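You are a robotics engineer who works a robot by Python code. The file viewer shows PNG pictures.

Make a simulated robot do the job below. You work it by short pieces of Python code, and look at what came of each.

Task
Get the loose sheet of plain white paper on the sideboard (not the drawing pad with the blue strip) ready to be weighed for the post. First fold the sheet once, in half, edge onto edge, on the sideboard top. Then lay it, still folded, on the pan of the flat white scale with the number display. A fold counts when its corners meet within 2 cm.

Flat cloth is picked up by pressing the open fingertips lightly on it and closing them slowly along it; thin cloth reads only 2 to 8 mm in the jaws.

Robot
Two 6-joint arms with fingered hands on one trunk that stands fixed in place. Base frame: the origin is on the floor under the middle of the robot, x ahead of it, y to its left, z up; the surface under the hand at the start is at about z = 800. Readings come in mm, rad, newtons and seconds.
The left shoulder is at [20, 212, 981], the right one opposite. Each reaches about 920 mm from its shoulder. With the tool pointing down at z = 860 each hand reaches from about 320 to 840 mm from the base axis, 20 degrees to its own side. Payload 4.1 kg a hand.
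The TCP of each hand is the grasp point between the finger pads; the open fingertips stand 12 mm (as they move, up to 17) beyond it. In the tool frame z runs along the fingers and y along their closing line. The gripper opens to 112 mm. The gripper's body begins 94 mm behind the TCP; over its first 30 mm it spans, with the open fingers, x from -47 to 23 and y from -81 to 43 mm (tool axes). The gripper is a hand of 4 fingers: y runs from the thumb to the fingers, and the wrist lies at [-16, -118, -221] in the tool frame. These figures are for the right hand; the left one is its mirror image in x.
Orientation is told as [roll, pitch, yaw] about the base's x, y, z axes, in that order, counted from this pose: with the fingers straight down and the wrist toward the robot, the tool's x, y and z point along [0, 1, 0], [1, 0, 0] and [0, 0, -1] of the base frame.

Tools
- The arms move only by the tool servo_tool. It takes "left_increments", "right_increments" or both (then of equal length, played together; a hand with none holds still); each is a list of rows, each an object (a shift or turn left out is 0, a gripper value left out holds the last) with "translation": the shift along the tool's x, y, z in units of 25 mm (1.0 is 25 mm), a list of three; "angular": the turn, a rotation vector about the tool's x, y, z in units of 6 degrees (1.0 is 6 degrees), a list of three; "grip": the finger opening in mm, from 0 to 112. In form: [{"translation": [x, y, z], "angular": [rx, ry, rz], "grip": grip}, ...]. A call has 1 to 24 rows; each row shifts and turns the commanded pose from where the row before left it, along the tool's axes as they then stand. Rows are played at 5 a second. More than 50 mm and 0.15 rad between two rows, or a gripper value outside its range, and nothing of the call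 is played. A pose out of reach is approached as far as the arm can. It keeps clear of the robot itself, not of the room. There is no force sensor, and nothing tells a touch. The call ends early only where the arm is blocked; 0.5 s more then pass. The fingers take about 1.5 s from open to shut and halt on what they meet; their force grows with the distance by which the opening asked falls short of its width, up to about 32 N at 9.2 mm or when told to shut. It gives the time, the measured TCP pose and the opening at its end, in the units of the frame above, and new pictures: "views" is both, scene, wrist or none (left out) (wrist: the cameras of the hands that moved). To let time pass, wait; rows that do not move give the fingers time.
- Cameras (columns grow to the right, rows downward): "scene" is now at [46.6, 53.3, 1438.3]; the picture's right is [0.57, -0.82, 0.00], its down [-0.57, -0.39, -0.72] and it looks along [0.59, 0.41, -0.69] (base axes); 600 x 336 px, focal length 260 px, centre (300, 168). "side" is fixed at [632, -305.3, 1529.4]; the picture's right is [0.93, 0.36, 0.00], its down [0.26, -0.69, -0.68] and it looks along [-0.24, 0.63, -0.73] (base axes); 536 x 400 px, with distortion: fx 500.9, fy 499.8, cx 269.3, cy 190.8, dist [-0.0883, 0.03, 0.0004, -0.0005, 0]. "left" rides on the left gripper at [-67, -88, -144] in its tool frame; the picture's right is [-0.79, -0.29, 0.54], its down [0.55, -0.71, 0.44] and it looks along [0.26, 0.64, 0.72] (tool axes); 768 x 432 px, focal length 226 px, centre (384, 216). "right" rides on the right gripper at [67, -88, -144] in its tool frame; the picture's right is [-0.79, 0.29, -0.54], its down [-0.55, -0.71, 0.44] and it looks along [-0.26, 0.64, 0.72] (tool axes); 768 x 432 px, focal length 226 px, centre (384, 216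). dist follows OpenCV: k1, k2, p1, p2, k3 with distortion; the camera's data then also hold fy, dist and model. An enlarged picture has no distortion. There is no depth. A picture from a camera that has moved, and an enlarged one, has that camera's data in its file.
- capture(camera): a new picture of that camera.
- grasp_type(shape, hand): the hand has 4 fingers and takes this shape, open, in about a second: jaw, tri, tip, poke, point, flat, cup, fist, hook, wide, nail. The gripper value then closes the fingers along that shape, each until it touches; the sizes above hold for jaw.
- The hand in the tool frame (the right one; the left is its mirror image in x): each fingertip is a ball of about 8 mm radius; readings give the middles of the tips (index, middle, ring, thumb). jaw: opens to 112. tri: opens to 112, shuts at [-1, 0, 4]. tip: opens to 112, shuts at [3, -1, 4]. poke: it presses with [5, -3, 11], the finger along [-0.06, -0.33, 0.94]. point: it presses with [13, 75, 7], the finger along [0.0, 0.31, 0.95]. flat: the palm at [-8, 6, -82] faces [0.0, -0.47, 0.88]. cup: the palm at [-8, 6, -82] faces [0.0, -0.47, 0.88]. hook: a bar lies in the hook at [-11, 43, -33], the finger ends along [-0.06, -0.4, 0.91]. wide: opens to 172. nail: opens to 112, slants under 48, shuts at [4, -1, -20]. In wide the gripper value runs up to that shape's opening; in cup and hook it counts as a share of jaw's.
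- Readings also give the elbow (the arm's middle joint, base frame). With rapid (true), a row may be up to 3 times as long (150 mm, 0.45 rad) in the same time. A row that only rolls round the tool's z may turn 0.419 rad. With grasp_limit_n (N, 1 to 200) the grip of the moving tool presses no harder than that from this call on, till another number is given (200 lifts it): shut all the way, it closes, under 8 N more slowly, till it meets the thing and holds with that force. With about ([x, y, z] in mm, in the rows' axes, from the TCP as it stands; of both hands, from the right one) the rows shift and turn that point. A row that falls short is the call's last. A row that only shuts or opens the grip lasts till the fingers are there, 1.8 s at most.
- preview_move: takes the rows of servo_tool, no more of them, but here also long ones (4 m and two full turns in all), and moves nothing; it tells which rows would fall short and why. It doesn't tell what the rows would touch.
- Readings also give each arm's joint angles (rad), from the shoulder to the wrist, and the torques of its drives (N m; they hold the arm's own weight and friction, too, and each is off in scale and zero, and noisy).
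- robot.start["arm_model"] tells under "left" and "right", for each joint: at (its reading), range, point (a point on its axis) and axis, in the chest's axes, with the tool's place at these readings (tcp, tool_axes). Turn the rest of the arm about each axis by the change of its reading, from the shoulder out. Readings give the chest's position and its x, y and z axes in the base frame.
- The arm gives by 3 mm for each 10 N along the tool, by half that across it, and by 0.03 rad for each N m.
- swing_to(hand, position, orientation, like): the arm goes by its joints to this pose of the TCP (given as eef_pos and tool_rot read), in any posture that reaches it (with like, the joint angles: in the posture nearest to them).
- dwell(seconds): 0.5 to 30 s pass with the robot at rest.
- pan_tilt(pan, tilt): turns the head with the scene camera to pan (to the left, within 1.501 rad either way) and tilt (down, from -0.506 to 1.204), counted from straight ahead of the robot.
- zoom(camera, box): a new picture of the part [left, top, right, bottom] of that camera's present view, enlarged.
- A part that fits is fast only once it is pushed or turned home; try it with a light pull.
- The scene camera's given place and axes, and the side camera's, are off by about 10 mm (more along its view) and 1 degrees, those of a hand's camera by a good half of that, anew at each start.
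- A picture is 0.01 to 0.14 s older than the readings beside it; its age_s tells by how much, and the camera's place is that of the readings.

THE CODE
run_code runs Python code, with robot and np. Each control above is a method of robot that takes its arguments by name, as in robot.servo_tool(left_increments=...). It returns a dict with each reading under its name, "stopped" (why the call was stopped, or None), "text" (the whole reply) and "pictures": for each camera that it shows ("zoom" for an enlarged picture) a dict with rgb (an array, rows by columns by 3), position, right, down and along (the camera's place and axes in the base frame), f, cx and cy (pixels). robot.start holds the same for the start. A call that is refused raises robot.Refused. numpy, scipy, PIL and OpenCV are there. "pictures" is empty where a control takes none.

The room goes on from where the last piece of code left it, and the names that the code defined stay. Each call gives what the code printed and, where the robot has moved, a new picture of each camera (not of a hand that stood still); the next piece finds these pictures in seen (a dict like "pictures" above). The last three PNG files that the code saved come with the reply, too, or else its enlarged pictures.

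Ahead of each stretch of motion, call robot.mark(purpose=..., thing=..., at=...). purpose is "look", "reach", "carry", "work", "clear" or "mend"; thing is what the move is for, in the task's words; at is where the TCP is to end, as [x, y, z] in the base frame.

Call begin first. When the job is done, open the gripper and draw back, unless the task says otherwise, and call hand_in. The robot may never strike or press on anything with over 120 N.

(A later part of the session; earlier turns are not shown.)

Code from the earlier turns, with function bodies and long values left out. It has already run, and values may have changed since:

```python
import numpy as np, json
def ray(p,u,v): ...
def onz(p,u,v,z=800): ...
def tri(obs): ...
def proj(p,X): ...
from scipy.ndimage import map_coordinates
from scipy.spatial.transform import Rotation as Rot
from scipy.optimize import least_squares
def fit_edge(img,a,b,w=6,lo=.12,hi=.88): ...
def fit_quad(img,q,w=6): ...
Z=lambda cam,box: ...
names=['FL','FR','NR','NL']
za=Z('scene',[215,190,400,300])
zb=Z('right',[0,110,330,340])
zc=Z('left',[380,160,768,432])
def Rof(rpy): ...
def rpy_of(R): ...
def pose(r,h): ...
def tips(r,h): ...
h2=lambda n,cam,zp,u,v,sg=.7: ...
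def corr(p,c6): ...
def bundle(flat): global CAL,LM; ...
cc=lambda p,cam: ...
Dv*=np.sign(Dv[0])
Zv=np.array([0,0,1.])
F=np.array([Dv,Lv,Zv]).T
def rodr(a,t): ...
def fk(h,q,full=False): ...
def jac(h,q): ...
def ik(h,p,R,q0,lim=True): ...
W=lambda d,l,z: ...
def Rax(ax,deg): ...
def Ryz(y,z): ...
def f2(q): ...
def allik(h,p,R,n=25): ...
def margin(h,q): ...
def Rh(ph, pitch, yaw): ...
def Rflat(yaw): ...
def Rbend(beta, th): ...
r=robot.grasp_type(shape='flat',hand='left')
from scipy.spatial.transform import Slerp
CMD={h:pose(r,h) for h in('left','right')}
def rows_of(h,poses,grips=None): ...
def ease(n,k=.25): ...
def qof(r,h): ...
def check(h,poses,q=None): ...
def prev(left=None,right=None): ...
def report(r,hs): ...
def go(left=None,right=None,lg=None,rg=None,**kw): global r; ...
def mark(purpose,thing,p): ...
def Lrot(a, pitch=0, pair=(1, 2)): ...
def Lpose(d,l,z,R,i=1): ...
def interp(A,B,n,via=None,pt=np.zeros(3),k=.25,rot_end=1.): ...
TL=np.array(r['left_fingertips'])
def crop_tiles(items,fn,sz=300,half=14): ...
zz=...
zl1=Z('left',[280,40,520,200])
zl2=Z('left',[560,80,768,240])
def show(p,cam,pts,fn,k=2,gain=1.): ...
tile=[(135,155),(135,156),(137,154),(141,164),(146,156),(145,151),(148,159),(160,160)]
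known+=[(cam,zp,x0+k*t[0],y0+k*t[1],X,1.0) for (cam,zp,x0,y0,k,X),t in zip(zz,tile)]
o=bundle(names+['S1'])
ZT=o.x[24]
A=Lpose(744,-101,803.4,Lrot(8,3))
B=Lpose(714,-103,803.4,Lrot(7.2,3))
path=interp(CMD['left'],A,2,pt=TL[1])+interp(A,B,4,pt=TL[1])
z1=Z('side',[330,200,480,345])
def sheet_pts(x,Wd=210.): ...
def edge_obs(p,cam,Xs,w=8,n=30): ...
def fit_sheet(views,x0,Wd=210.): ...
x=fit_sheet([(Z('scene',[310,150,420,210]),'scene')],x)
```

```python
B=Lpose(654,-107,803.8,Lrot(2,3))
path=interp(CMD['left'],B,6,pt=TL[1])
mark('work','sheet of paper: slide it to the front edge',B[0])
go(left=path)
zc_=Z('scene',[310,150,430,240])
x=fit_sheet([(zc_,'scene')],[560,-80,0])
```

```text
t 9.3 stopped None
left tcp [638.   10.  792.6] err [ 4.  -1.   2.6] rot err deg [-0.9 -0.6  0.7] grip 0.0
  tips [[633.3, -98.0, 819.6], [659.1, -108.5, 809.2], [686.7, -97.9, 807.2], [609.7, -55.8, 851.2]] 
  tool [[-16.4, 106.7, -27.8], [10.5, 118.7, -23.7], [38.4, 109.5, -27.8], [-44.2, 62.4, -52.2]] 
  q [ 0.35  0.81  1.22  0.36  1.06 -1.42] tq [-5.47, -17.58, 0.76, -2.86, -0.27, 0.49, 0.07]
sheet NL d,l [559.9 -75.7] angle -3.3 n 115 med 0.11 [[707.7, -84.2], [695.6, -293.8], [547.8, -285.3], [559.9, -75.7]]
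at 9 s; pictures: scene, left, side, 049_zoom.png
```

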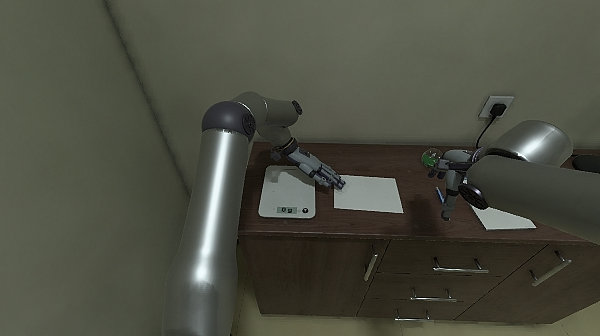

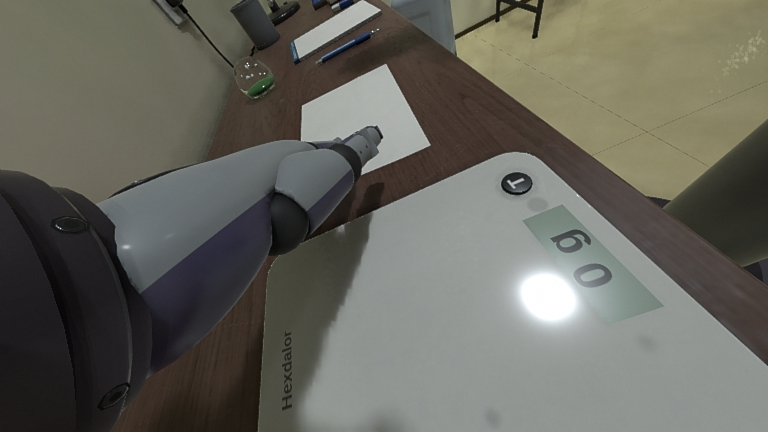

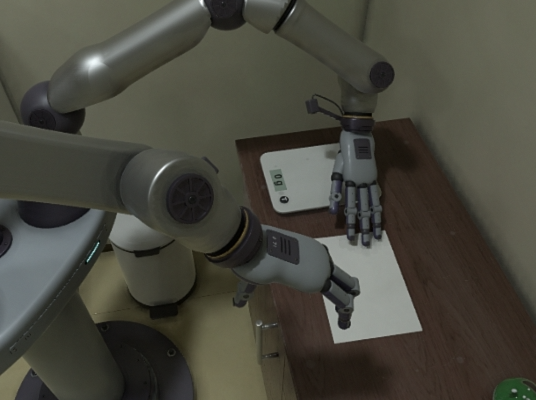

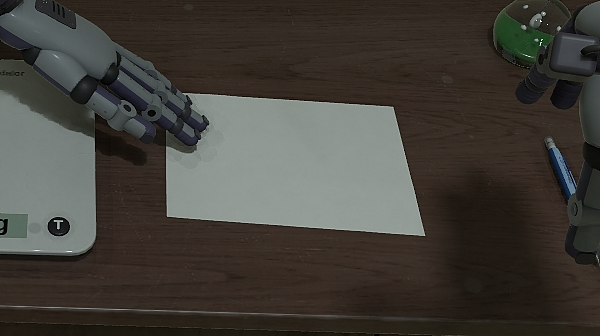

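```python
def SF(x):
    d,l,a=x;return W(d,l,ZT),F@np.array([np.sin(a),-np.cos(a),0]),F@np.array([np.cos(a),np.sin(a),0])
def SP(x,u,v,h):
    o,U,V=SF(x);return o+u*U+v*V+h*Zv
def Rr(x,yaw,th,pitch=0):
    o,U,V=SF(x);R=Ryz([0,0,-1],Rax(Zv,yaw)@V)
    return Rax(-U,pitch)@Rax(-V,th)@R
xt=[453,-75,np.radians(-7)]
for yaw in(25,32,40,48):
    q,e=ik('right',SP(xt,183,24,0),Rr(xt,yaw,0),[-.5,1,2.2,.2,-.8,2.7],lim=False);print('yaw',yaw,'grasp',f2(q))
    for th,pi in[(150,0),(160,0),(160,8),(165,12),(170,16),(180,22)]:
        R=Rr(xt,yaw,th,pi);q,e=ik('right',SP(xt,27,24,16),R,[-1,1.5,1.7,1,-1.9,.3],lim=False)
        print('   ',th,pi,f2(q),'tilt %.0f'%np.degrees(np.arccos(R[2,1])),'z down %.0f'%np.degrees(np.arcsin(-R[2,2])),(fk('right',q,True)[2][[2,4,5]]@F).round(0).tolist())
for yaw,th,pi in[(32,160,8),(40,160,5),(48,160,0)]:
    prev(right=[(SP(xt,27,24,16),Rr(xt,yaw,th,pi))])
```

```text
yaw 25 grasp [-0.32  0.91  2.31 -0.29 -0.76  2.75]
    150 0 [-1.07  1.66  1.44  1.15 -1.97  0.09] tilt 30 z down 12 [[227.0, -9.0, 1024.0], [283.0, 47.0, 752.0], [328.0, -1.0, 777.0]]
    160 0 [-1.05  1.71  1.44  1.05 -2.07 -0.04] tilt 20 z down 8 [[231.0, -12.0, 1006.0], [281.0, 34.0, 731.0], [327.0, -8.0, 763.0]]
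    160 8 [-1.07  1.63  1.53  1.09 -1.96 -0.09] tilt 21 z down 16 [[226.0, -11.0, 1036.0], [272.0, 35.0, 761.0], [322.0, -8.0, 785.0]]
    165 12 [-1.07  1.61  1.58  1.05 -1.94 -0.18] tilt 19 z down 17 [[226.0, -12.0, 1044.0], [266.0, 28.0, 767.0], [318.0, -12.0, 790.0]]
    170 16 [-1.07  1.59  1.64  1.01 -1.92 -0.26] tilt 19 z down 19 [[225.0, -15.0, 1053.0], [259.0, 20.0, 774.0], [314.0, -17.0, 796.0]]
    180 22 [-1.06  1.55  1.74  0.91 -1.91 -0.40] tilt 22 z down 20 [[225.0, -21.0, 1065.0], [248.0, 2.0, 784.0], [308.0, -29.0, 804.0]]
yaw 32 grasp [-0.24  0.90  2.29 -0.52 -0.69  2.80]
    150 0 [-1.09  1.66  1.36  1.24 -1.94 -0.03] tilt 30 z down 15 [[223.0, -4.0, 1028.0], [297.0, 67.0, 765.0], [338.0, 15.0, 786.0]]
    160 0 [-1.07  1.71  1.34  1.14 -2.04 -0.15] tilt 20 z down 10 [[227.0, -5.0, 1007.0], [295.0, 56.0, 740.0], [337.0, 8.0, 769.0]]
    160 8 [-1.09  1.63  1.43  1.18 -1.93 -0.22] tilt 21 z down 17 [[223.0, -4.0, 1036.0], [287.0, 57.0, 768.0], [332.0, 9.0, 790.0]]
    165 12 [-1.09  1.62  1.48  1.14 -1.92 -0.30] tilt 19 z down 18 [[222.0, -5.0, 1042.0], [281.0, 50.0, 771.0], [329.0, 5.0, 793.0]]
    170 16 [-1.09  1.60  1.53  1.10 -1.91 -0.38] tilt 19 z down 19 [[222.0, -7.0, 1048.0], [274.0, 43.0, 775.0], [325.0, -0.0, 797.0]]
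    180 22 [-1.09  1.58  1.63  1.01 -1.90 -0.52] tilt 22 z down 19 [[222.0, -11.0, 1058.0], [261.0, 25.0, 779.0], [317.0, -11.0, 801.0]]
yaw 40 grasp [-0.16  0.89  2.25 -0.81 -0.62  2.90]
    150 0 [-1.10  1.66  1.25  1.33 -1.92 -0.19] tilt 30 z down 19 [[221.0, -0.0, 1029.0], [316.0, 87.0, 778.0], [352.0, 30.0, 796.0]]
    160 0 [-1.09  1.72  1.22  1.22 -2.02 -0.30] tilt 20 z down 13 [[224.0, 0.0, 1005.0], [315.0, 78.0, 749.0], [351.0, 25.0, 776.0]]
    160 8 [-1.10  1.65  1.30  1.26 -1.93 -0.37] tilt 21 z down 19 [[221.0, 0.0, 1031.0], [307.0, 79.0, 774.0], [347.0, 26.0, 795.0]]
    165 12 [-1.11  1.64  1.34  1.23 -1.92 -0.46] tilt 19 z down 19 [[220.0, 0.0, 1035.0], [301.0, 73.0, 774.0], [344.0, 22.0, 796.0]]
    170 16 [-1.11  1.63  1.39  1.19 -1.91 -0.54] tilt 19 z down 19 [[220.0, -1.0, 1039.0], [294.0, 67.0, 775.0], [339.0, 18.0, 797.0]]
    180 22 [-1.10  1.61  1.49  1.09 -1.91 -0.66] tilt 22 z down 17 [[220.0, -3.0, 1045.0], [280.0, 50.0, 773.0], [330.0, 7.0, 796.0]]
yaw 48 grasp [-0.08  0.89  2.19 -1.17 -0.57  3.07]
    150 0 [-1.10  1.67  1.12  1.41 -1.93 -0.35] tilt 30 z down 22 [[221.0, 1.0, 1025.0], [338.0, 105.0, 790.0], [368.0, 44.0, 805.0]]
    160 0 [-1.10  1.74  1.08  1.29 -2.03 -0.46] tilt 20 z down 15 [[222.0, 4.0, 997.0], [337.0, 98.0, 757.0], [368.0, 40.0, 782.0]]
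    160 8 [-1.11  1.68  1.16  1.33 -1.95 -0.54] tilt 21 z down 20 [[220.0, 3.0, 1021.0], [330.0, 99.0, 780.0], [364.0, 41.0, 800.0]]
    165 12 [-1.11  1.68  1.19  1.29 -1.95 -0.63] tilt 19 z down 19 [[220.0, 4.0, 1022.0], [324.0, 94.0, 776.0], [361.0, 38.0, 797.0]]
    170 16 [-1.11  1.67  1.24  1.25 -1.94 -0.70] tilt 19 z down 18 [[220.0, 4.0, 1025.0], [317.0, 87.0, 773.0], [356.0, 34.0, 796.0]]
    180 22 [-1.11  1.66  1.34  1.15 -1.94 -0.82] tilt 22 z down 15 [[220.0, 3.0, 1028.0], [301.0, 71.0, 766.0], [346.0, 24.0, 791.0]]
right hand would fall short: row 1 (row 1: joint 6 at its end (1 is at the shoulder); short by 93.0 mm and 0.524 rad; another posture of the arm reaches the last pose)
right fingertips at the last pose, as now bent (base frame): [[477.0, 162.0, 876.0], [473.0, 139.0, 872.0], [466.0, 118.0, 869.0], [439.0, 182.0, 756.0]]
right hand would fall short: row 1 (row 1: joint 6 at its end (1 is at the shoulder); short by 90.0 mm and 0.524 rad; another posture of the arm reaches the last pose)
right fingertips at the last pose, as now bent (base frame): [[475.0, 160.0, 877.0], [469.0, 138.0, 873.0], [459.0, 117.0, 869.0], [442.0, 183.0, 756.0]]
right hand would fall short: row 1 (row 1: joint 6 at its end (1 is at the shoulder); short by 91.0 mm and 0.559 rad; no clear posture reaches the last pose from here; it does with the tool turned by [0.105, 0.227, 0.052] rad about the base axes)
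right fingertips at the last pose, as now bent (base frame): [[472.0, 156.0, 877.0], [463.0, 136.0, 873.0], [450.0, 116.0, 869.0], [446.0, 186.0, 756.0]]
at 9 s; pictures: scene, side
```

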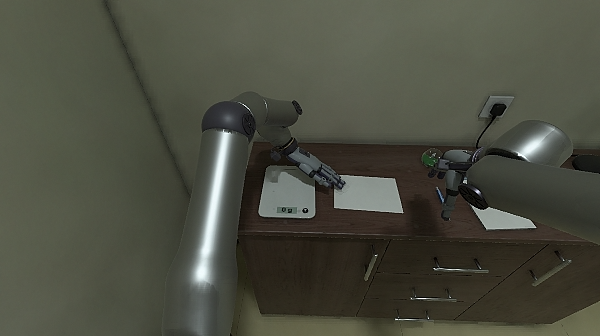

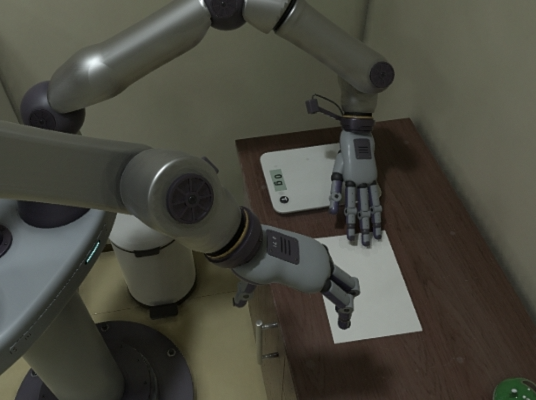

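```python
E=[onz(cc(za,'scene'),u/2,v/2,ZT-1) for u,v in [(300,252),(700,263),(1100,275)]]+[onz(cc(zb,'right'),u/2,v/2,ZT-1) for u,v in [(160,410),(560,525),(900,626)]]+[onz(cc(zc,'left'),u/2,v/2,ZT-1) for u,v in [(720,604),(870,494),(1040,375)]]
print(np.array(E)@F)
B=Lpose(544.5,-112.7,804.2,Lrot(-1.7,3))
path=interp(CMD['left'],B,8,pt=TL[1]);check('left',path)
mark('work','sheet of paper: slide it to the front edge',B[0])
go(left=path)
zc_=Z('scene',[310,175,430,255])
x=fit_sheet([(zc_,'scene')],xt)
zd_=Z('left',[290,40,500,190])
```

```text
[[ 469.7  146.5  798.4]
 [ 470.3  -40.3  798.4]
 [ 470.4 -225.5  798.4]
 [ 470.1  -32.   798.4]
 [ 470.5 -114.9  798.4]
 [ 470.1 -207.6  798.4]
 [ 470.8   63.2  798.4]
 [ 470.6   -0.   798.4]
 [ 469.3  -65.1  798.4]]
left end [ 0.29  0.63  1.69  0.41  0.82 -1.54] min [ 0.29  0.63  1.25  0.35  0.82 -1.54] max [ 0.34  0.80  1.69  0.41  1.05 -1.42] margin 0.88 step 0.08
t 11.2 stopped None
left tcp [534.1   7.2 793.2] err [2.  0.8 2.8] rot err deg [-0.8 -0.7  0.4] grip 0.0
  tips [[521.9, -100.3, 819.9], [547.0, -112.5, 809.5], [575.3, -103.8, 807.6], [501.2, -56.7, 851.5]] 
  tool [[-16.4, 106.7, -27.8], [10.5, 118.7, -23.7], [38.4, 109.5, -27.8], [-44.2, 62.4, -52.2]] 
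  q [ 0.29  0.62  1.69  0.43  0.81 -1.56] tq [-4.76, -14.63, 0.73, -2.39, -0.33, 0.6, 0.15]
sheet NL d,l [452.5 -71.7] angle -8.1 n 113 med 0.23 [[599.1, -92.5], [569.5, -300.4], [423.0, -279.6], [452.5, -71.7]]
at 11 s; pictures: scene, left, side, 056_zoom.png, 057_zoom.png
```

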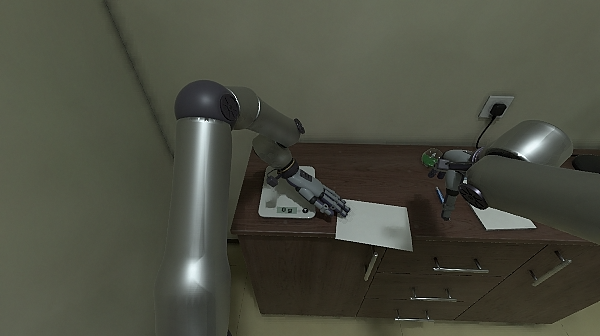

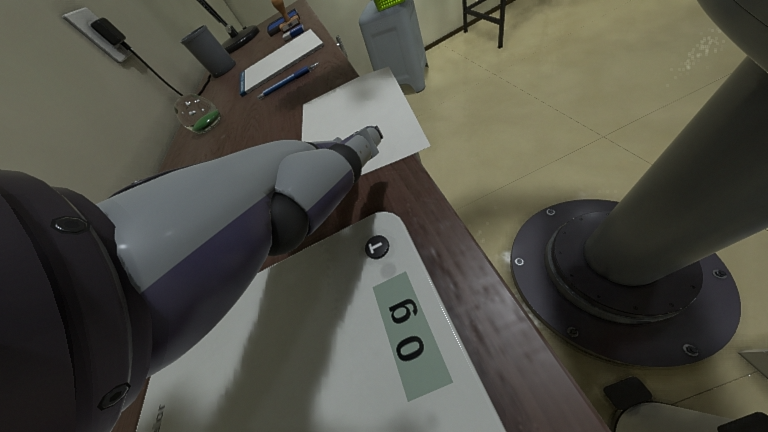

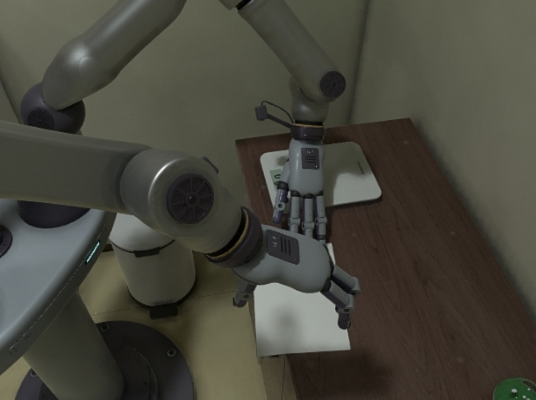

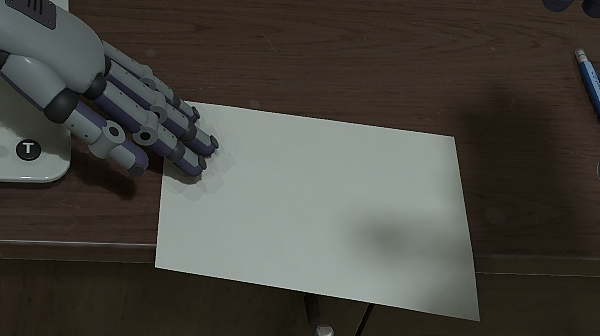

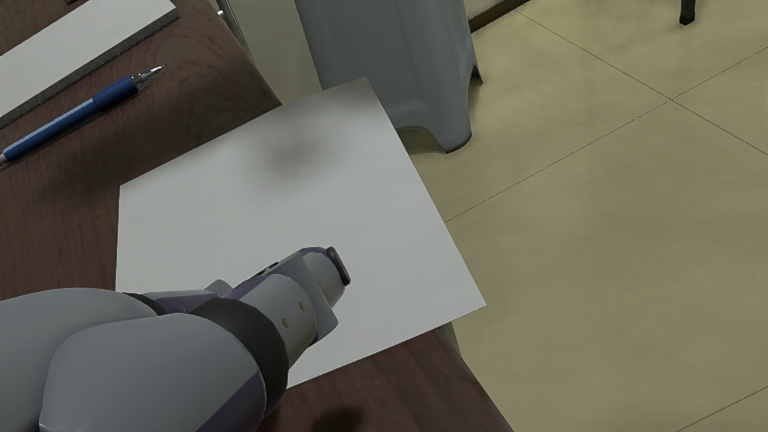

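```python
print(tri([(cc(zc_,'scene'),479.5,321),(cc(zd_,'left'),366.5,76.5),(cc(seen['side'],'side'),257,357)])[0]@F)
xs=x.copy();YAW=27;UP,VP=183,26
G=(SP(xs,UP,VP,0),Rr(xs,YAW,0));print(G[0]@F,((G[0]+np.array([[7,8,4],[-11,8,4],[-29,8,0],[0,-9,3]])@G[1].T)@F))
PRE=(G[0]-G[1][:,2]*80+Zv*5,G[1])
q1,e=ik('right',*PRE,[-.3,.9,2.3,-.3,-.76,2.75]);print(f2(q1),e,PRE[0]@F)
q0=qof(r,'right');HP=np.array([[12,63,4],[-34,64,0],[0,-64,2],[-11,75,-35],[67,-88,-144],[-16,-118,-221]])
for t in np.linspace(0,1,9):
    p,R=fk('right',q0+(q1-q0)*t);print(round(t,2),(p@F).round(),((p+HP@R.T)@F).round().astype(int).tolist())
```

```text
[ 423.3 -279.3  793.2]
[ 452.5 -256.5  799.4] [[ 458.6 -261.8  791.4]
 [ 452.8 -244.8  791.4]
 [ 443.1 -229.1  791.4]
 [ 455.4 -255.5  808.4]]
[-0.17  0.82  2.54 -0.39 -0.88  2.66] 9.522272897308388e-07 [ 376.9 -282.4  804.4]
0.0 [ 464. -298.  987.] [[528, -298, 983], [521, -343, 987], [401, -286, 985], [536, -323, 1022], [391, -215, 1131], [345, -291, 1208]]
0.12 [ 461. -270.  942.] [[524, -279, 937], [509, -322, 929], [401, -247, 945], [527, -315, 968], [399, -218, 1105], [340, -303, 1160]]
0.25 [ 455. -246.  908.] [[515, -266, 897], [492, -301, 879], [400, -215, 919], [511, -308, 917], [403, -230, 1081], [328, -314, 1114]]
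0.38 [ 448. -230.  882.] [[502, -258, 863], [472, -282, 837], [401, -193, 905], [489, -302, 871], [401, -251, 1056], [311, -324, 1071]]
0.5 [ 439. -223.  862.] [[486, -256, 833], [450, -265, 804], [403, -184, 898], [463, -297, 831], [393, -279, 1029], [288, -331, 1031]]
0.62 [ 430. -226.  847.] [[466, -260, 806], [429, -252, 779], [405, -190, 894], [434, -292, 796], [376, -311, 998], [261, -337, 996]]
0.75 [ 417. -238.  833.] [[443, -267, 781], [408, -245, 761], [404, -210, 889], [403, -288, 767], [348, -343, 963], [231, -340, 966]]
0.88 [ 400. -257.  819.] [[415, -279, 760], [387, -244, 749], [396, -242, 881], [371, -285, 745], [310, -371, 927], [198, -340, 941]]
1.0 [ 377. -282.  804.] [[385, -292, 741], [366, -250, 740], [379, -282, 868], [340, -283, 729], [262, -393, 892], [163, -339, 922]]
at 11 s; pictures: none, as the robot has not moved
```

```python
VP=25;G=(SP(xs,UP,VP,-1),Rr(xs,YAW,0))
PRE=(W(392,-278,893),G[1])
q1,e=ik('right',*PRE,[-.3,.9,2.3,-.3,-.76,2.75]);print(f2(q1),e)
for t in np.linspace(0,1,9):
    p,R=fk('right',q0+(q1-q0)*t);print(round(t,2),(p@F).round(),((p+HP@R.T)@F).round().astype(int).tolist())
print(rpy_of(G[1]).round(3).tolist(),np.abs(Rof(rpy_of(G[1]))-G[1]).max())
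```

```text
[-0.30  0.56  2.52 -0.39 -0.62  2.83] 1.9094050630475016e-05
0.0 [ 464. -298.  987.] [[528, -298, 983], [521, -343, 987], [401, -286, 985], [536, -323, 1022], [391, -215, 1131], [345, -291, 1208]]
0.12 [ 459. -272.  960.] [[522, -283, 956], [506, -325, 948], [399, -248, 962], [523, -318, 987], [396, -217, 1122], [334, -301, 1176]]
0.25 [ 453. -250.  942.] [[512, -272, 932], [488, -307, 914], [399, -216, 952], [506, -313, 953], [398, -229, 1114], [320, -309, 1146]]
0.38 [ 447. -235.  929.] [[500, -266, 912], [469, -289, 886], [402, -195, 950], [484, -309, 921], [397, -249, 1103], [303, -317, 1118]]
0.5 [ 440. -229.  921.] [[485, -265, 893], [450, -273, 864], [406, -186, 955], [460, -304, 892], [389, -276, 1089], [282, -323, 1091]]
0.62 [ 433. -230.  915.] [[468, -267, 875], [431, -259, 848], [410, -192, 960], [434, -298, 866], [374, -307, 1069], [259, -328, 1067]]
0.75 [ 424. -240.  909.] [[448, -272, 859], [414, -249, 838], [412, -210, 964], [407, -291, 845], [351, -339, 1043], [234, -332, 1046]]
0.88 [ 410. -257.  902.] [[425, -279, 843], [397, -245, 832], [407, -240, 964], [381, -285, 829], [318, -367, 1013], [207, -334, 1027]]
1.0 [ 392. -278.  893.] [[400, -288, 830], [381, -246, 829], [394, -277, 957], [355, -279, 818], [277, -388, 981], [178, -334, 1011]]
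solution.py:74: UserWarning: Gimbal lock detected. Setting third angle to zero since it is not possible to uniquely determine all angles.
[2.242, 1.571, 0.0] 1.249000902703301e-16
at 11 s; pictures: none, as the robot has not moved
```

```python
import warnings;warnings.filterwarnings('ignore')
def q7(q): return [float(v) for v in np.insert(q,2,0)]
mark('reach','sheet of paper: near right corner',PRE[0])
r=robot.swing_to(hand='right',position=[float(v) for v in PRE[0]],orientation=[float(v) for v in rpy_of(PRE[1])],like=q7(q1))
CMD['right']=PRE;print(r['t'],r['stopped']);report(r,['right','left'])
```

```text
14.0 None
right tcp [ 392.1 -278.3  892.5] err [ 0.1 -0.3 -0.5] rot err deg [ 0.1 -0.1 -0. ] grip 111.3
  tips [[400.3, -288.3, 829.6], [392.6, -266.4, 828.3], [381.2, -245.8, 829.0], [393.4, -278.0, 957.9]] 
  tool [[12.2, 62.9, 4.3], [-11.0, 64.2, 4.1], [-34.2, 63.5, 0.0], [0.1, -65.4, 1.5]] 
  q [-0.30  0.56  2.52 -0.38 -0.62  2.83] tq [-4.53, -12.34, 0.0, -3.97, -0.37, -1.06, -0.09]
left tcp [533.5   6.7 792.8] err [1.4 0.3 2.4] rot err deg [-0.9 -0.6  0.3] grip 0.0
  tips [[521.3, -100.8, 819.7], [546.3, -113.0, 809.3], [575.3, -102.8, 805.8], [500.7, -57.1, 851.3]] 
  tool [[-16.4, 106.7, -27.8], [10.5, 118.7, -23.7], [39.4, 107.9, -26.4], [-44.2, 62.4, -52.2]] 
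  q [ 0.29  0.62  1.69  0.43  0.81 -1.56] tq [-4.78, -14.44, 0.74, -2.3, -0.1, 0.23, 0.09]
at 14 s; pictures: scene, right, side
```

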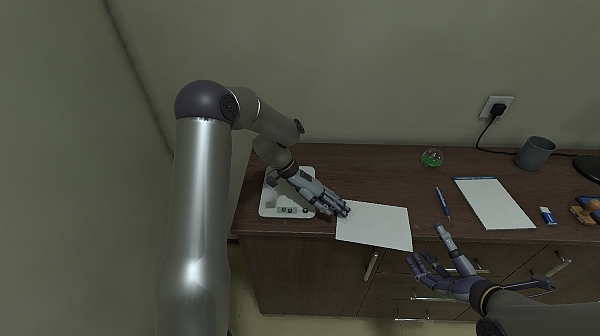

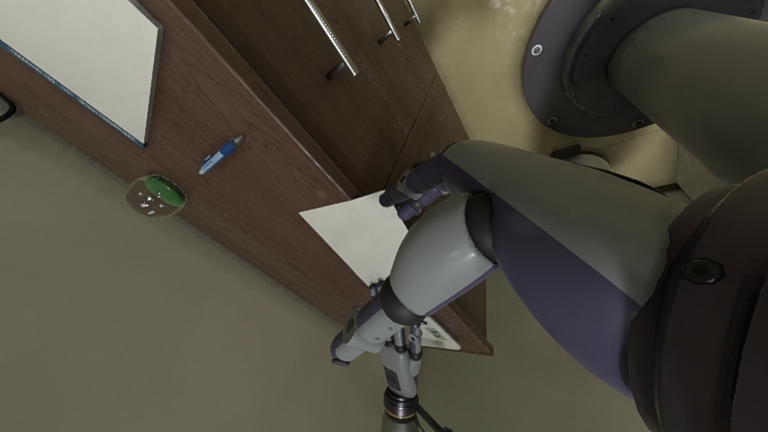

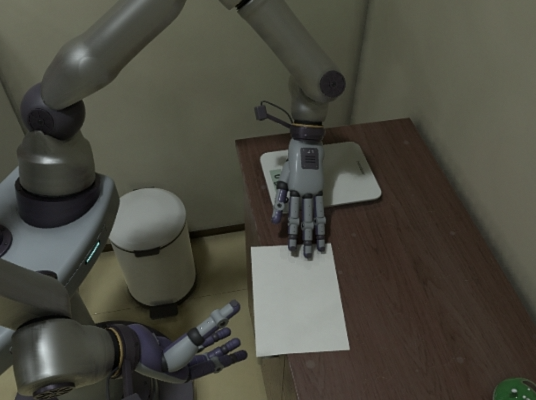

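```python
def spline(keys,n,k=.25,pt=np.zeros(3)):
    P_=np.array([p+R@pt for p,R in keys]);Rs=Rot.from_matrix([R for p,R in keys])
    seg=np.maximum(np.linalg.norm(np.diff(P_,axis=0),axis=1),(Rs[:-1].inv()*Rs[1:]).magnitude()*200)
    T=np.r_[0,np.cumsum(seg)];T/=T[-1]
    from scipy.interpolate import PchipInterpolator
    cs=PchipInterpolator(T,P_);S=Slerp(T,Rs);out=[]
    for t in np.clip(ease(n,k),0,1):
        R=S(t).as_matrix();out.append((cs(t)-R@pt,R))
    return out
zt_=G[1][:,2]
path=spline([CMD['right'],(W(390,-279,835),G[1]),(G[0]-zt_*50+Zv*6,G[1]),(G[0]-zt_*25,G[1]),G],10)
print(np.array([p@F for p,R in path]));check('right',path);prev(right=path)
mark('reach','sheet of paper: near right corner',G[0])
go(right=path,rg=[100,85,70,58,50,44,40,36,32,30])
a=Z('side',[220,290,360,395]);b=Z('right',[290,140,470,300])
```

```text
[[ 391.4 -278.3  886.5]
 [ 390.6 -278.7  873. ]
 [ 390.1 -278.9  855.5]
 [ 390.  -279.   838.7]
 [ 393.  -277.6  821. ]
 [ 402.3 -273.4  806. ]
 [ 416.2 -268.4  800. ]
 [ 433.3 -262.6  798.4]
 [ 445.7 -258.4  798.4]
 [ 451.6 -256.4  798.4]]
right end [-0.31  0.91  2.32 -0.31 -0.76  2.75] min [-0.31  0.58  2.32 -0.38 -0.83  2.70] max [-0.23  0.91  2.52 -0.31 -0.64  2.82] margin 0.04 step 0.06
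every row is in reach
right fingertips at the last pose, as now bent (base frame): [[530.0, 24.0, 735.0], [512.0, 38.0, 734.0], [492.0, 49.0, 734.0], [520.0, 29.0, 862.0]]
t 16.5 stopped None
right tcp [ 451.8 -256.   798.8] err [0.2 0.3 0.4] rot err deg [ 0.  -0.   0.1] grip 28.4
  tips [[457.6, -262.0, 778.9], [452.4, -244.7, 776.8], [442.7, -227.5, 774.8], [454.6, -256.1, 820.1]] 
  tool [[7.5, 19.9, 3.6], [-10.5, 22.0, 4.3], [-29.9, 24.0, 0.7], [1.0, -21.3, 2.7]] 
  q [-0.31  0.92  2.32 -0.31 -0.77  2.75] tq [-5.86, -17.08, 0.27, -2.31, -0.38, -0.97, -0.09]
at 16 s; pictures: scene, right, side, 063_zoom.png, 064_zoom.png
```

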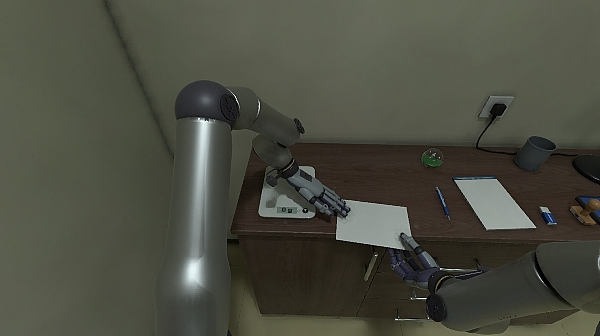

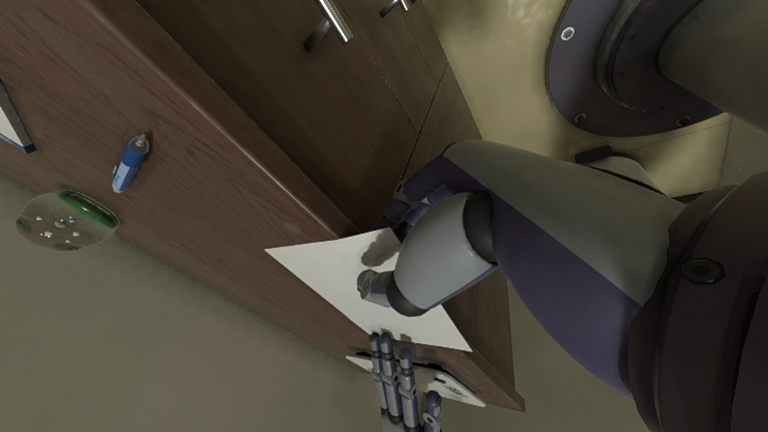

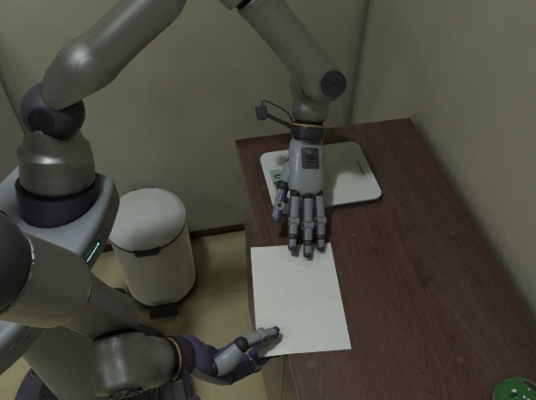

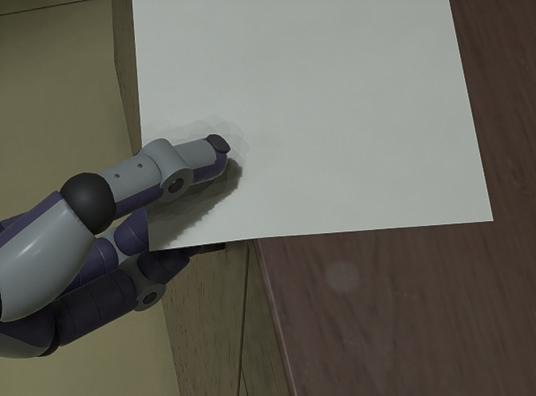

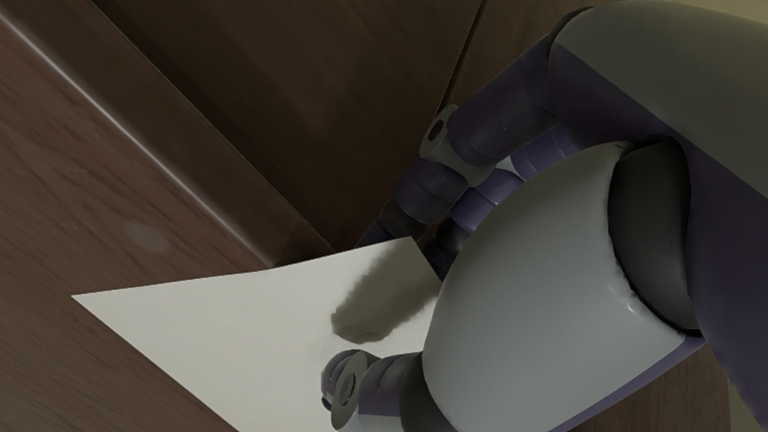

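```python
G2=(G[0]+Zv*2,G[1])
mark('reach','sheet of paper: pinch the near right corner',G2[0])
go(right=[((G[0]+G2[0])/2,G[1]),G2,G2],rg=[14,4,0],grasp_limit_n=10)
a=Z('side',[220,290,360,395]);b=Z('right',[250,160,490,360]);c=Z('scene',[325,190,435,270])
```

```text
t 18.6 stopped None
right tcp [ 451.9 -256.2  799. ] err [ 0.4  0.2 -1.4] rot err deg [ 0.1  0.2 -0.1] grip 14.6
  tips [[459.8, -261.8, 779.7], [451.1, -245.8, 786.8], [442.5, -229.3, 788.1], [451.7, -256.7, 803.1]] 
  tool [[8.0, 19.3, 5.7], [-10.0, 12.2, 2.6], [-28.4, 11.0, -0.2], [0.4, -4.1, -0.4]] 
  q [-0.32  0.91  2.32 -0.31 -0.76  2.75] tq [-7.1, -21.47, 0.84, -4.59, -1.0, -2.75, -0.2]
at 19 s; pictures: scene, right, side, 067_zoom.png, 068_zoom.png, 069_zoom.png
```

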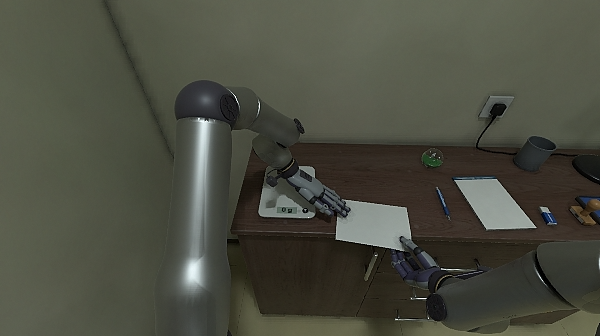

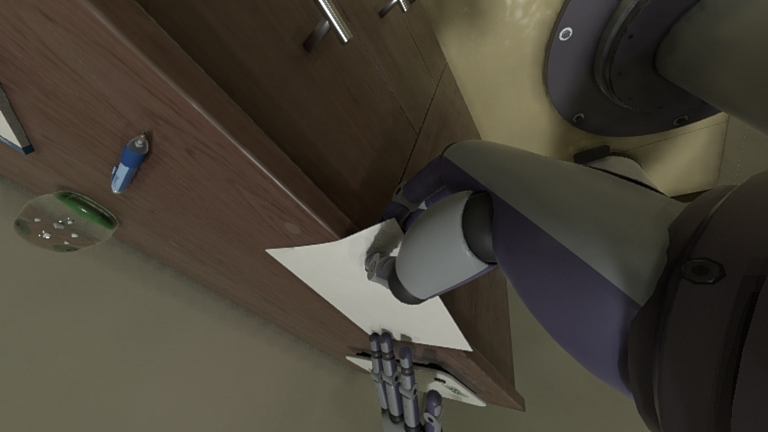

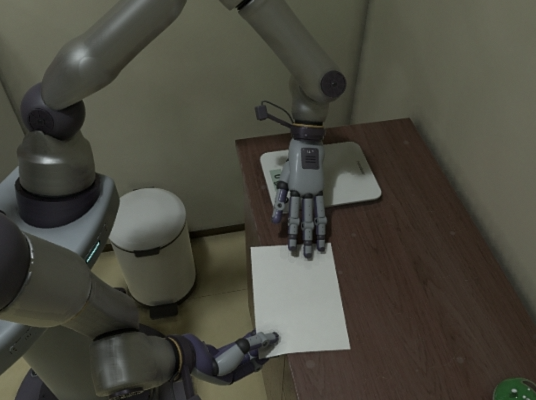

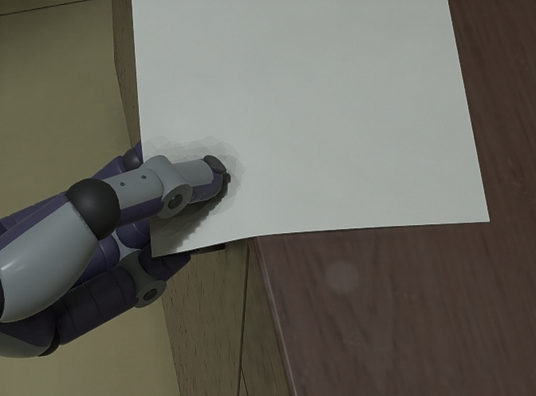

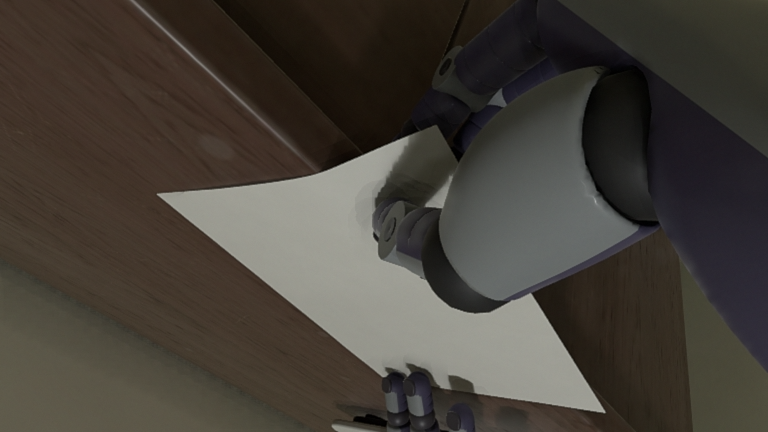

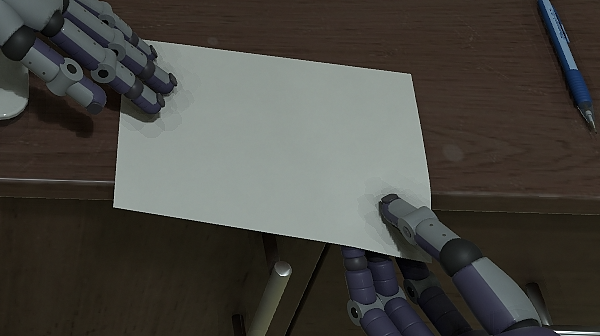

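```python
G3=(G2[0]-Dv*3.5+Zv*1,G[1])
mark('mend','sheet of paper: free the index finger from the front face',G3[0])
go(right=[((G2[0]+G3[0])/2,G[1]),G3,G3,G3])
a=Z('side',[220,290,360,395]);b=Z('right',[250,160,490,360]);c=Z('scene',[325,190,435,270])
```

```text
t 19.6 stopped None
right tcp [ 450.7 -256.1  800.4] err [ 2.6  0.3 -1. ] rot err deg [0. 0. 0.] grip 8.7
  tips [[459.0, -261.9, 779.9], [449.3, -244.5, 791.1], [442.3, -228.2, 793.3], [449.9, -257.4, 802.0]] 
  tool [[8.2, 20.5, 6.0], [-11.4, 9.3, 2.5], [-29.1, 7.1, 1.1], [1.0, -1.6, -1.2]] 
  q [-0.31  0.91  2.33 -0.31 -0.76  2.75] tq [-6.77, -21.07, 0.01, -3.49, -0.93, -2.53, -0.27]
at 20 s; pictures: scene, right, side, 072_zoom.png, 073_zoom.png, 074_zoom.png
```

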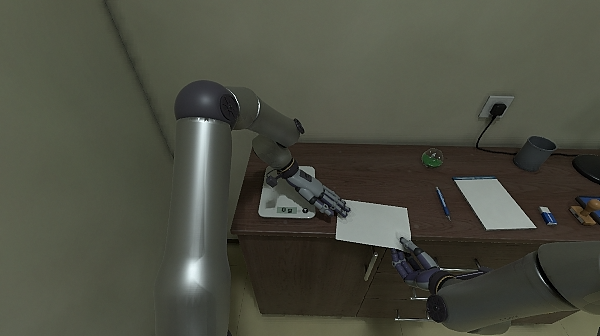

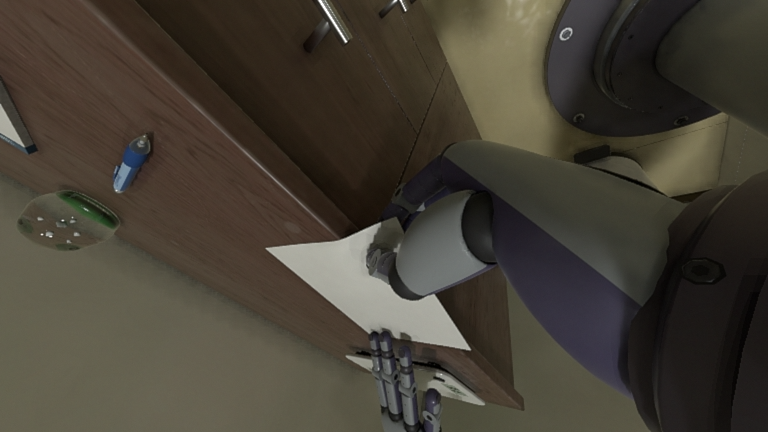

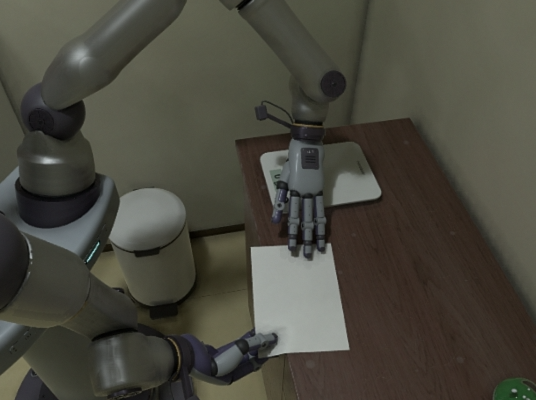

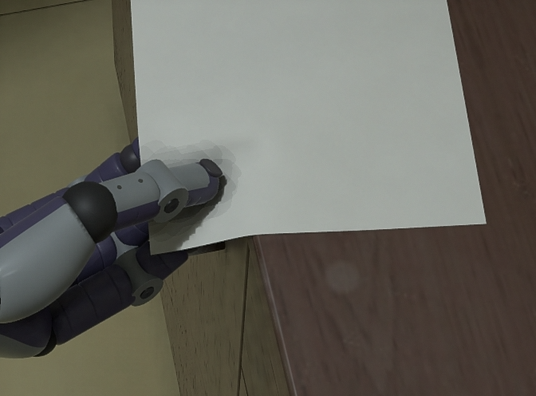

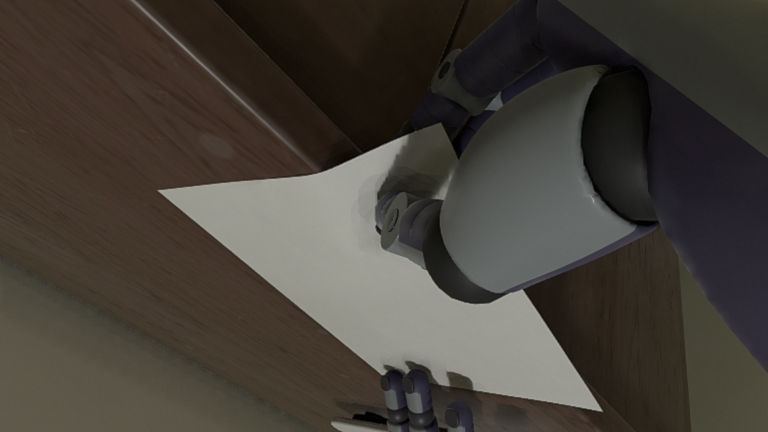

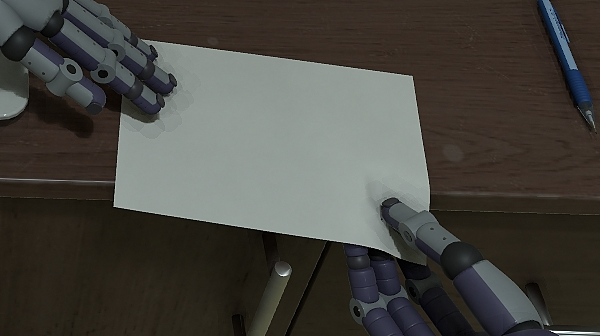

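```python
G4=(W(446.5,-256.5,802),G[1])
mark('mend','sheet of paper: free the index finger and pinch again',G4[0])
go(right=[G3,G3,((G3[0]+G4[0])/2,G[1]),G4],rg=[32,32,32,32])
if r['right_fingertips'][0][2]<5.2 and abs((pose(r,'right')[0]-G4[0])@Dv)<1.5:
    go(right=[G4],rg=[0])
a=Z('side',[220,290,360,395]);b=Z('right',[250,160,490,360]);c=Z('scene',[325,190,435,270])
```

```text
t 21.6 stopped None
right tcp [ 446.8 -258.1  801.5] err [ 0.3 -1.6 -0.5] rot err deg [ 0.  -0.1 -0. ] grip 30.4
  tips [[453.4, -264.0, 777.4], [446.7, -246.0, 777.6], [436.9, -229.2, 777.8], [450.3, -256.8, 824.8]] 
  tool [[7.8, 24.1, 4.3], [-11.4, 23.9, 3.8], [-30.5, 23.7, 0.0], [-0.1, -23.3, 3.8]] 
  q [-0.31  0.90  2.34 -0.31 -0.77  2.75] tq [-5.42, -16.69, -0.09, -2.31, -0.44, -0.99, -0.17]
t 23.3 stopped None
right tcp [ 446.9 -258.   801.5] err [ 0.4 -1.5 -0.5] rot err deg [ 0. -0.  0.] grip 0.0
  tips [[454.2, -263.4, 794.6], [448.8, -245.6, 797.1], [437.7, -231.5, 800.2], [451.3, -256.2, 809.5]] 
  tool [[7.4, 6.9, 5.2], [-11.2, 4.4, 5.8], [-28.1, 1.3, -0.1], [-0.3, -8.0, 4.8]] 
  q [-0.31  0.90  2.34 -0.31 -0.77  2.75] tq [-5.14, -16.64, 0.21, -2.08, -0.33, -1.1, -0.17]
at 24 s; pictures: scene, right, side, 078_zoom.png, 079_zoom.png, 080_zoom.png
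```

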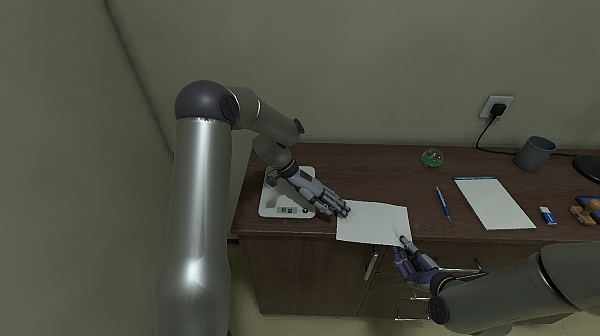

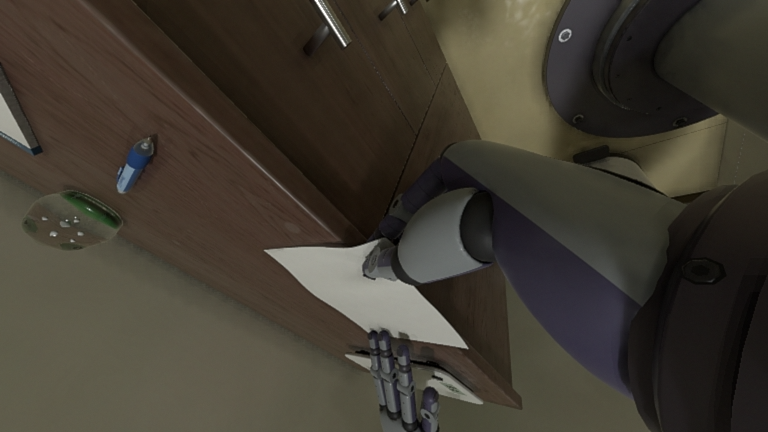

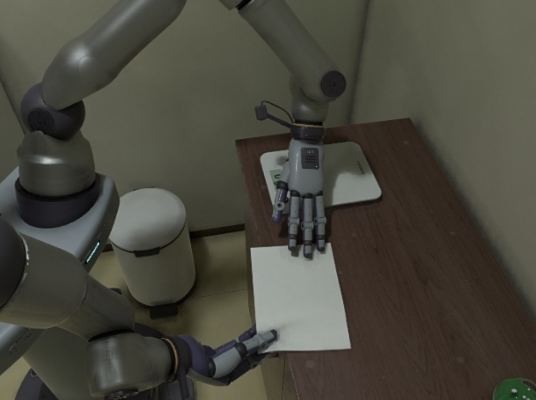

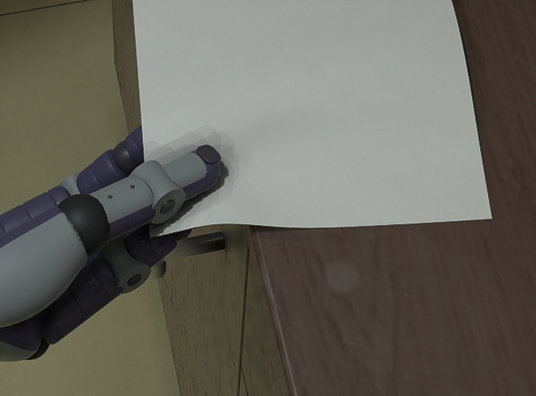

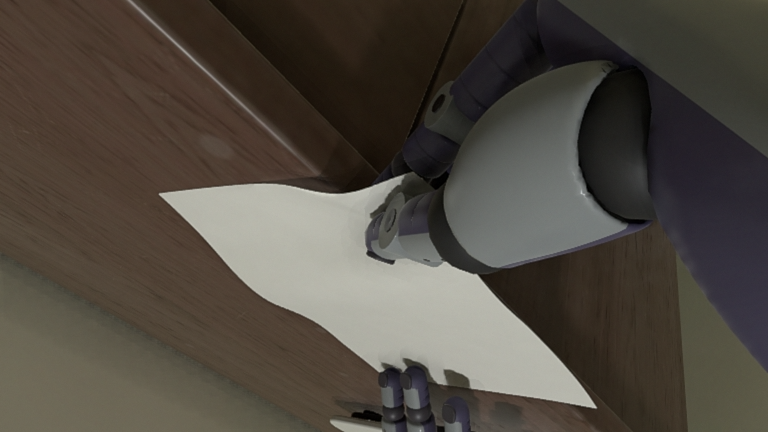

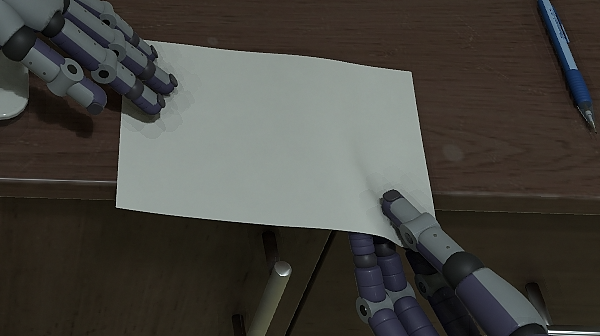

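```python
o_,U,V=SF(xs)
def uvh(p): return np.array([(p-o_)@U,(p-o_)@V,p[2]-ZT])
PT=np.array([0,0,4.5]) # pinch point in the tool
g0=uvh(CMD['right'][0]+CMD['right'][1]@PT);print(g0,uvh(tips(r,'right')[3]),[uvh(t) for t in tips(r,'left')])
VG=g0[1]
def K(u,h,th,pi=0,v=None):
    R=Rr(xs,YAW,th,pi);return (SP(xs,u,VG if v is None else v,h)-R@PT,R)
keys1=[CMD['right'],K(178,25,22),K(163,52,50),K(138,74,80),K(112,83,105)]
keys2=[keys1[-1],K(80,82,128),K(52,74,143,2),K(33,62,150,4),K(27,42,158,8),K(27,20,165,14)]
path1=spline(keys1,17,k=.2,pt=PT);Qs=check('right',path1);Q2=check('right',keys2,Qs[-1]);print([f2(q) for q in Q2])
prev(right=keys1[1:]+keys2[1:])
```

```text
[181.8  24.    2.6] [182.9  24.8  10.1] [array([20.3, 71.1, 19.9]), array([28.9, 97.5,  9.3]), array([ 14.5, 124.4,   8. ]), array([-20. ,  44.7,  51.7])]
right end [-0.98  1.14  1.83  1.37 -1.46  0.57] min [-0.98  0.82  1.83 -0.26 -1.46  0.57] max [-0.33  1.14  2.33  1.37 -0.59  2.70] margin 0.23 step 0.26
right end [-1.11  1.58  1.56  1.12 -1.90 -0.24] min [-1.11  1.14  1.53  1.12 -1.93 -0.24] max [-0.98  1.58  1.83  1.37 -1.46  0.57] margin 0.08 step 0.28
['[-0.98  1.14  1.83  1.37 -1.46  0.57]', '[-1.05  1.33  1.69  1.32 -1.74  0.32]', '[-1.09  1.44  1.60  1.26 -1.87  0.11]', '[-1.11  1.50  1.54  1.23 -1.91 -0.01]', '[-1.11  1.56  1.53  1.17 -1.93 -0.13]', '[-1.11  1.58  1.56  1.12 -1.90 -0.24]']
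every row is in reach
right fingertips at the last pose, as now bent (base frame): [[456.0, 175.0, 826.0], [454.0, 158.0, 821.0], [446.0, 142.0, 818.0], [451.0, 170.0, 814.0]]
at 24 s; pictures: scene, side
```

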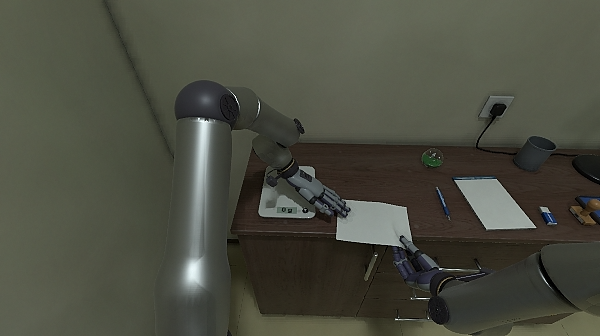

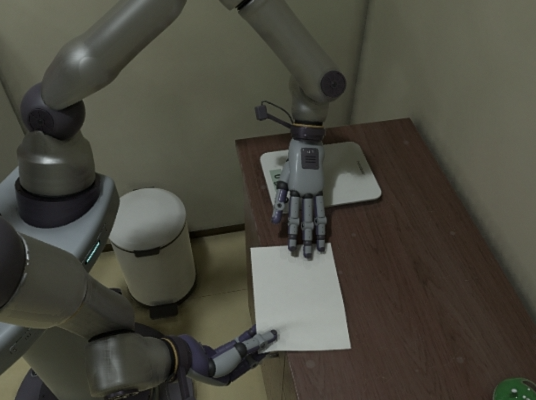

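```python
mark('work','sheet of paper: fold the right half over',path1[-1][0])
go(right=path1)
a=Z('side',[200,190,400,370]);c=Z('scene',[305,170,425,260])
```

```text
t 27.8 stopped None
right tcp [ 456.6 -186.8  884.9] err [-0.1 -1.9  0.5] rot err deg [-0.1  0.1 -0.2] grip 0.0
  tips [[463.2, -192.2, 889.5], [456.2, -192.1, 874.1], [443.6, -191.9, 860.7], [461.2, -181.9, 881.5]] 
  tool [[6.3, 5.4, 5.0], [-10.3, 2.3, 5.7], [-27.9, 0.4, 0.7], [0.1, -6.2, 4.3]] 
  q [-0.98  1.14  1.83  1.37 -1.46  0.56] tq [-4.23, -18.8, -0.03, -3.14, -0.73, -1.34, -0.02]
at 28 s; pictures: scene, right, side, 085_zoom.png, 086_zoom.png
```

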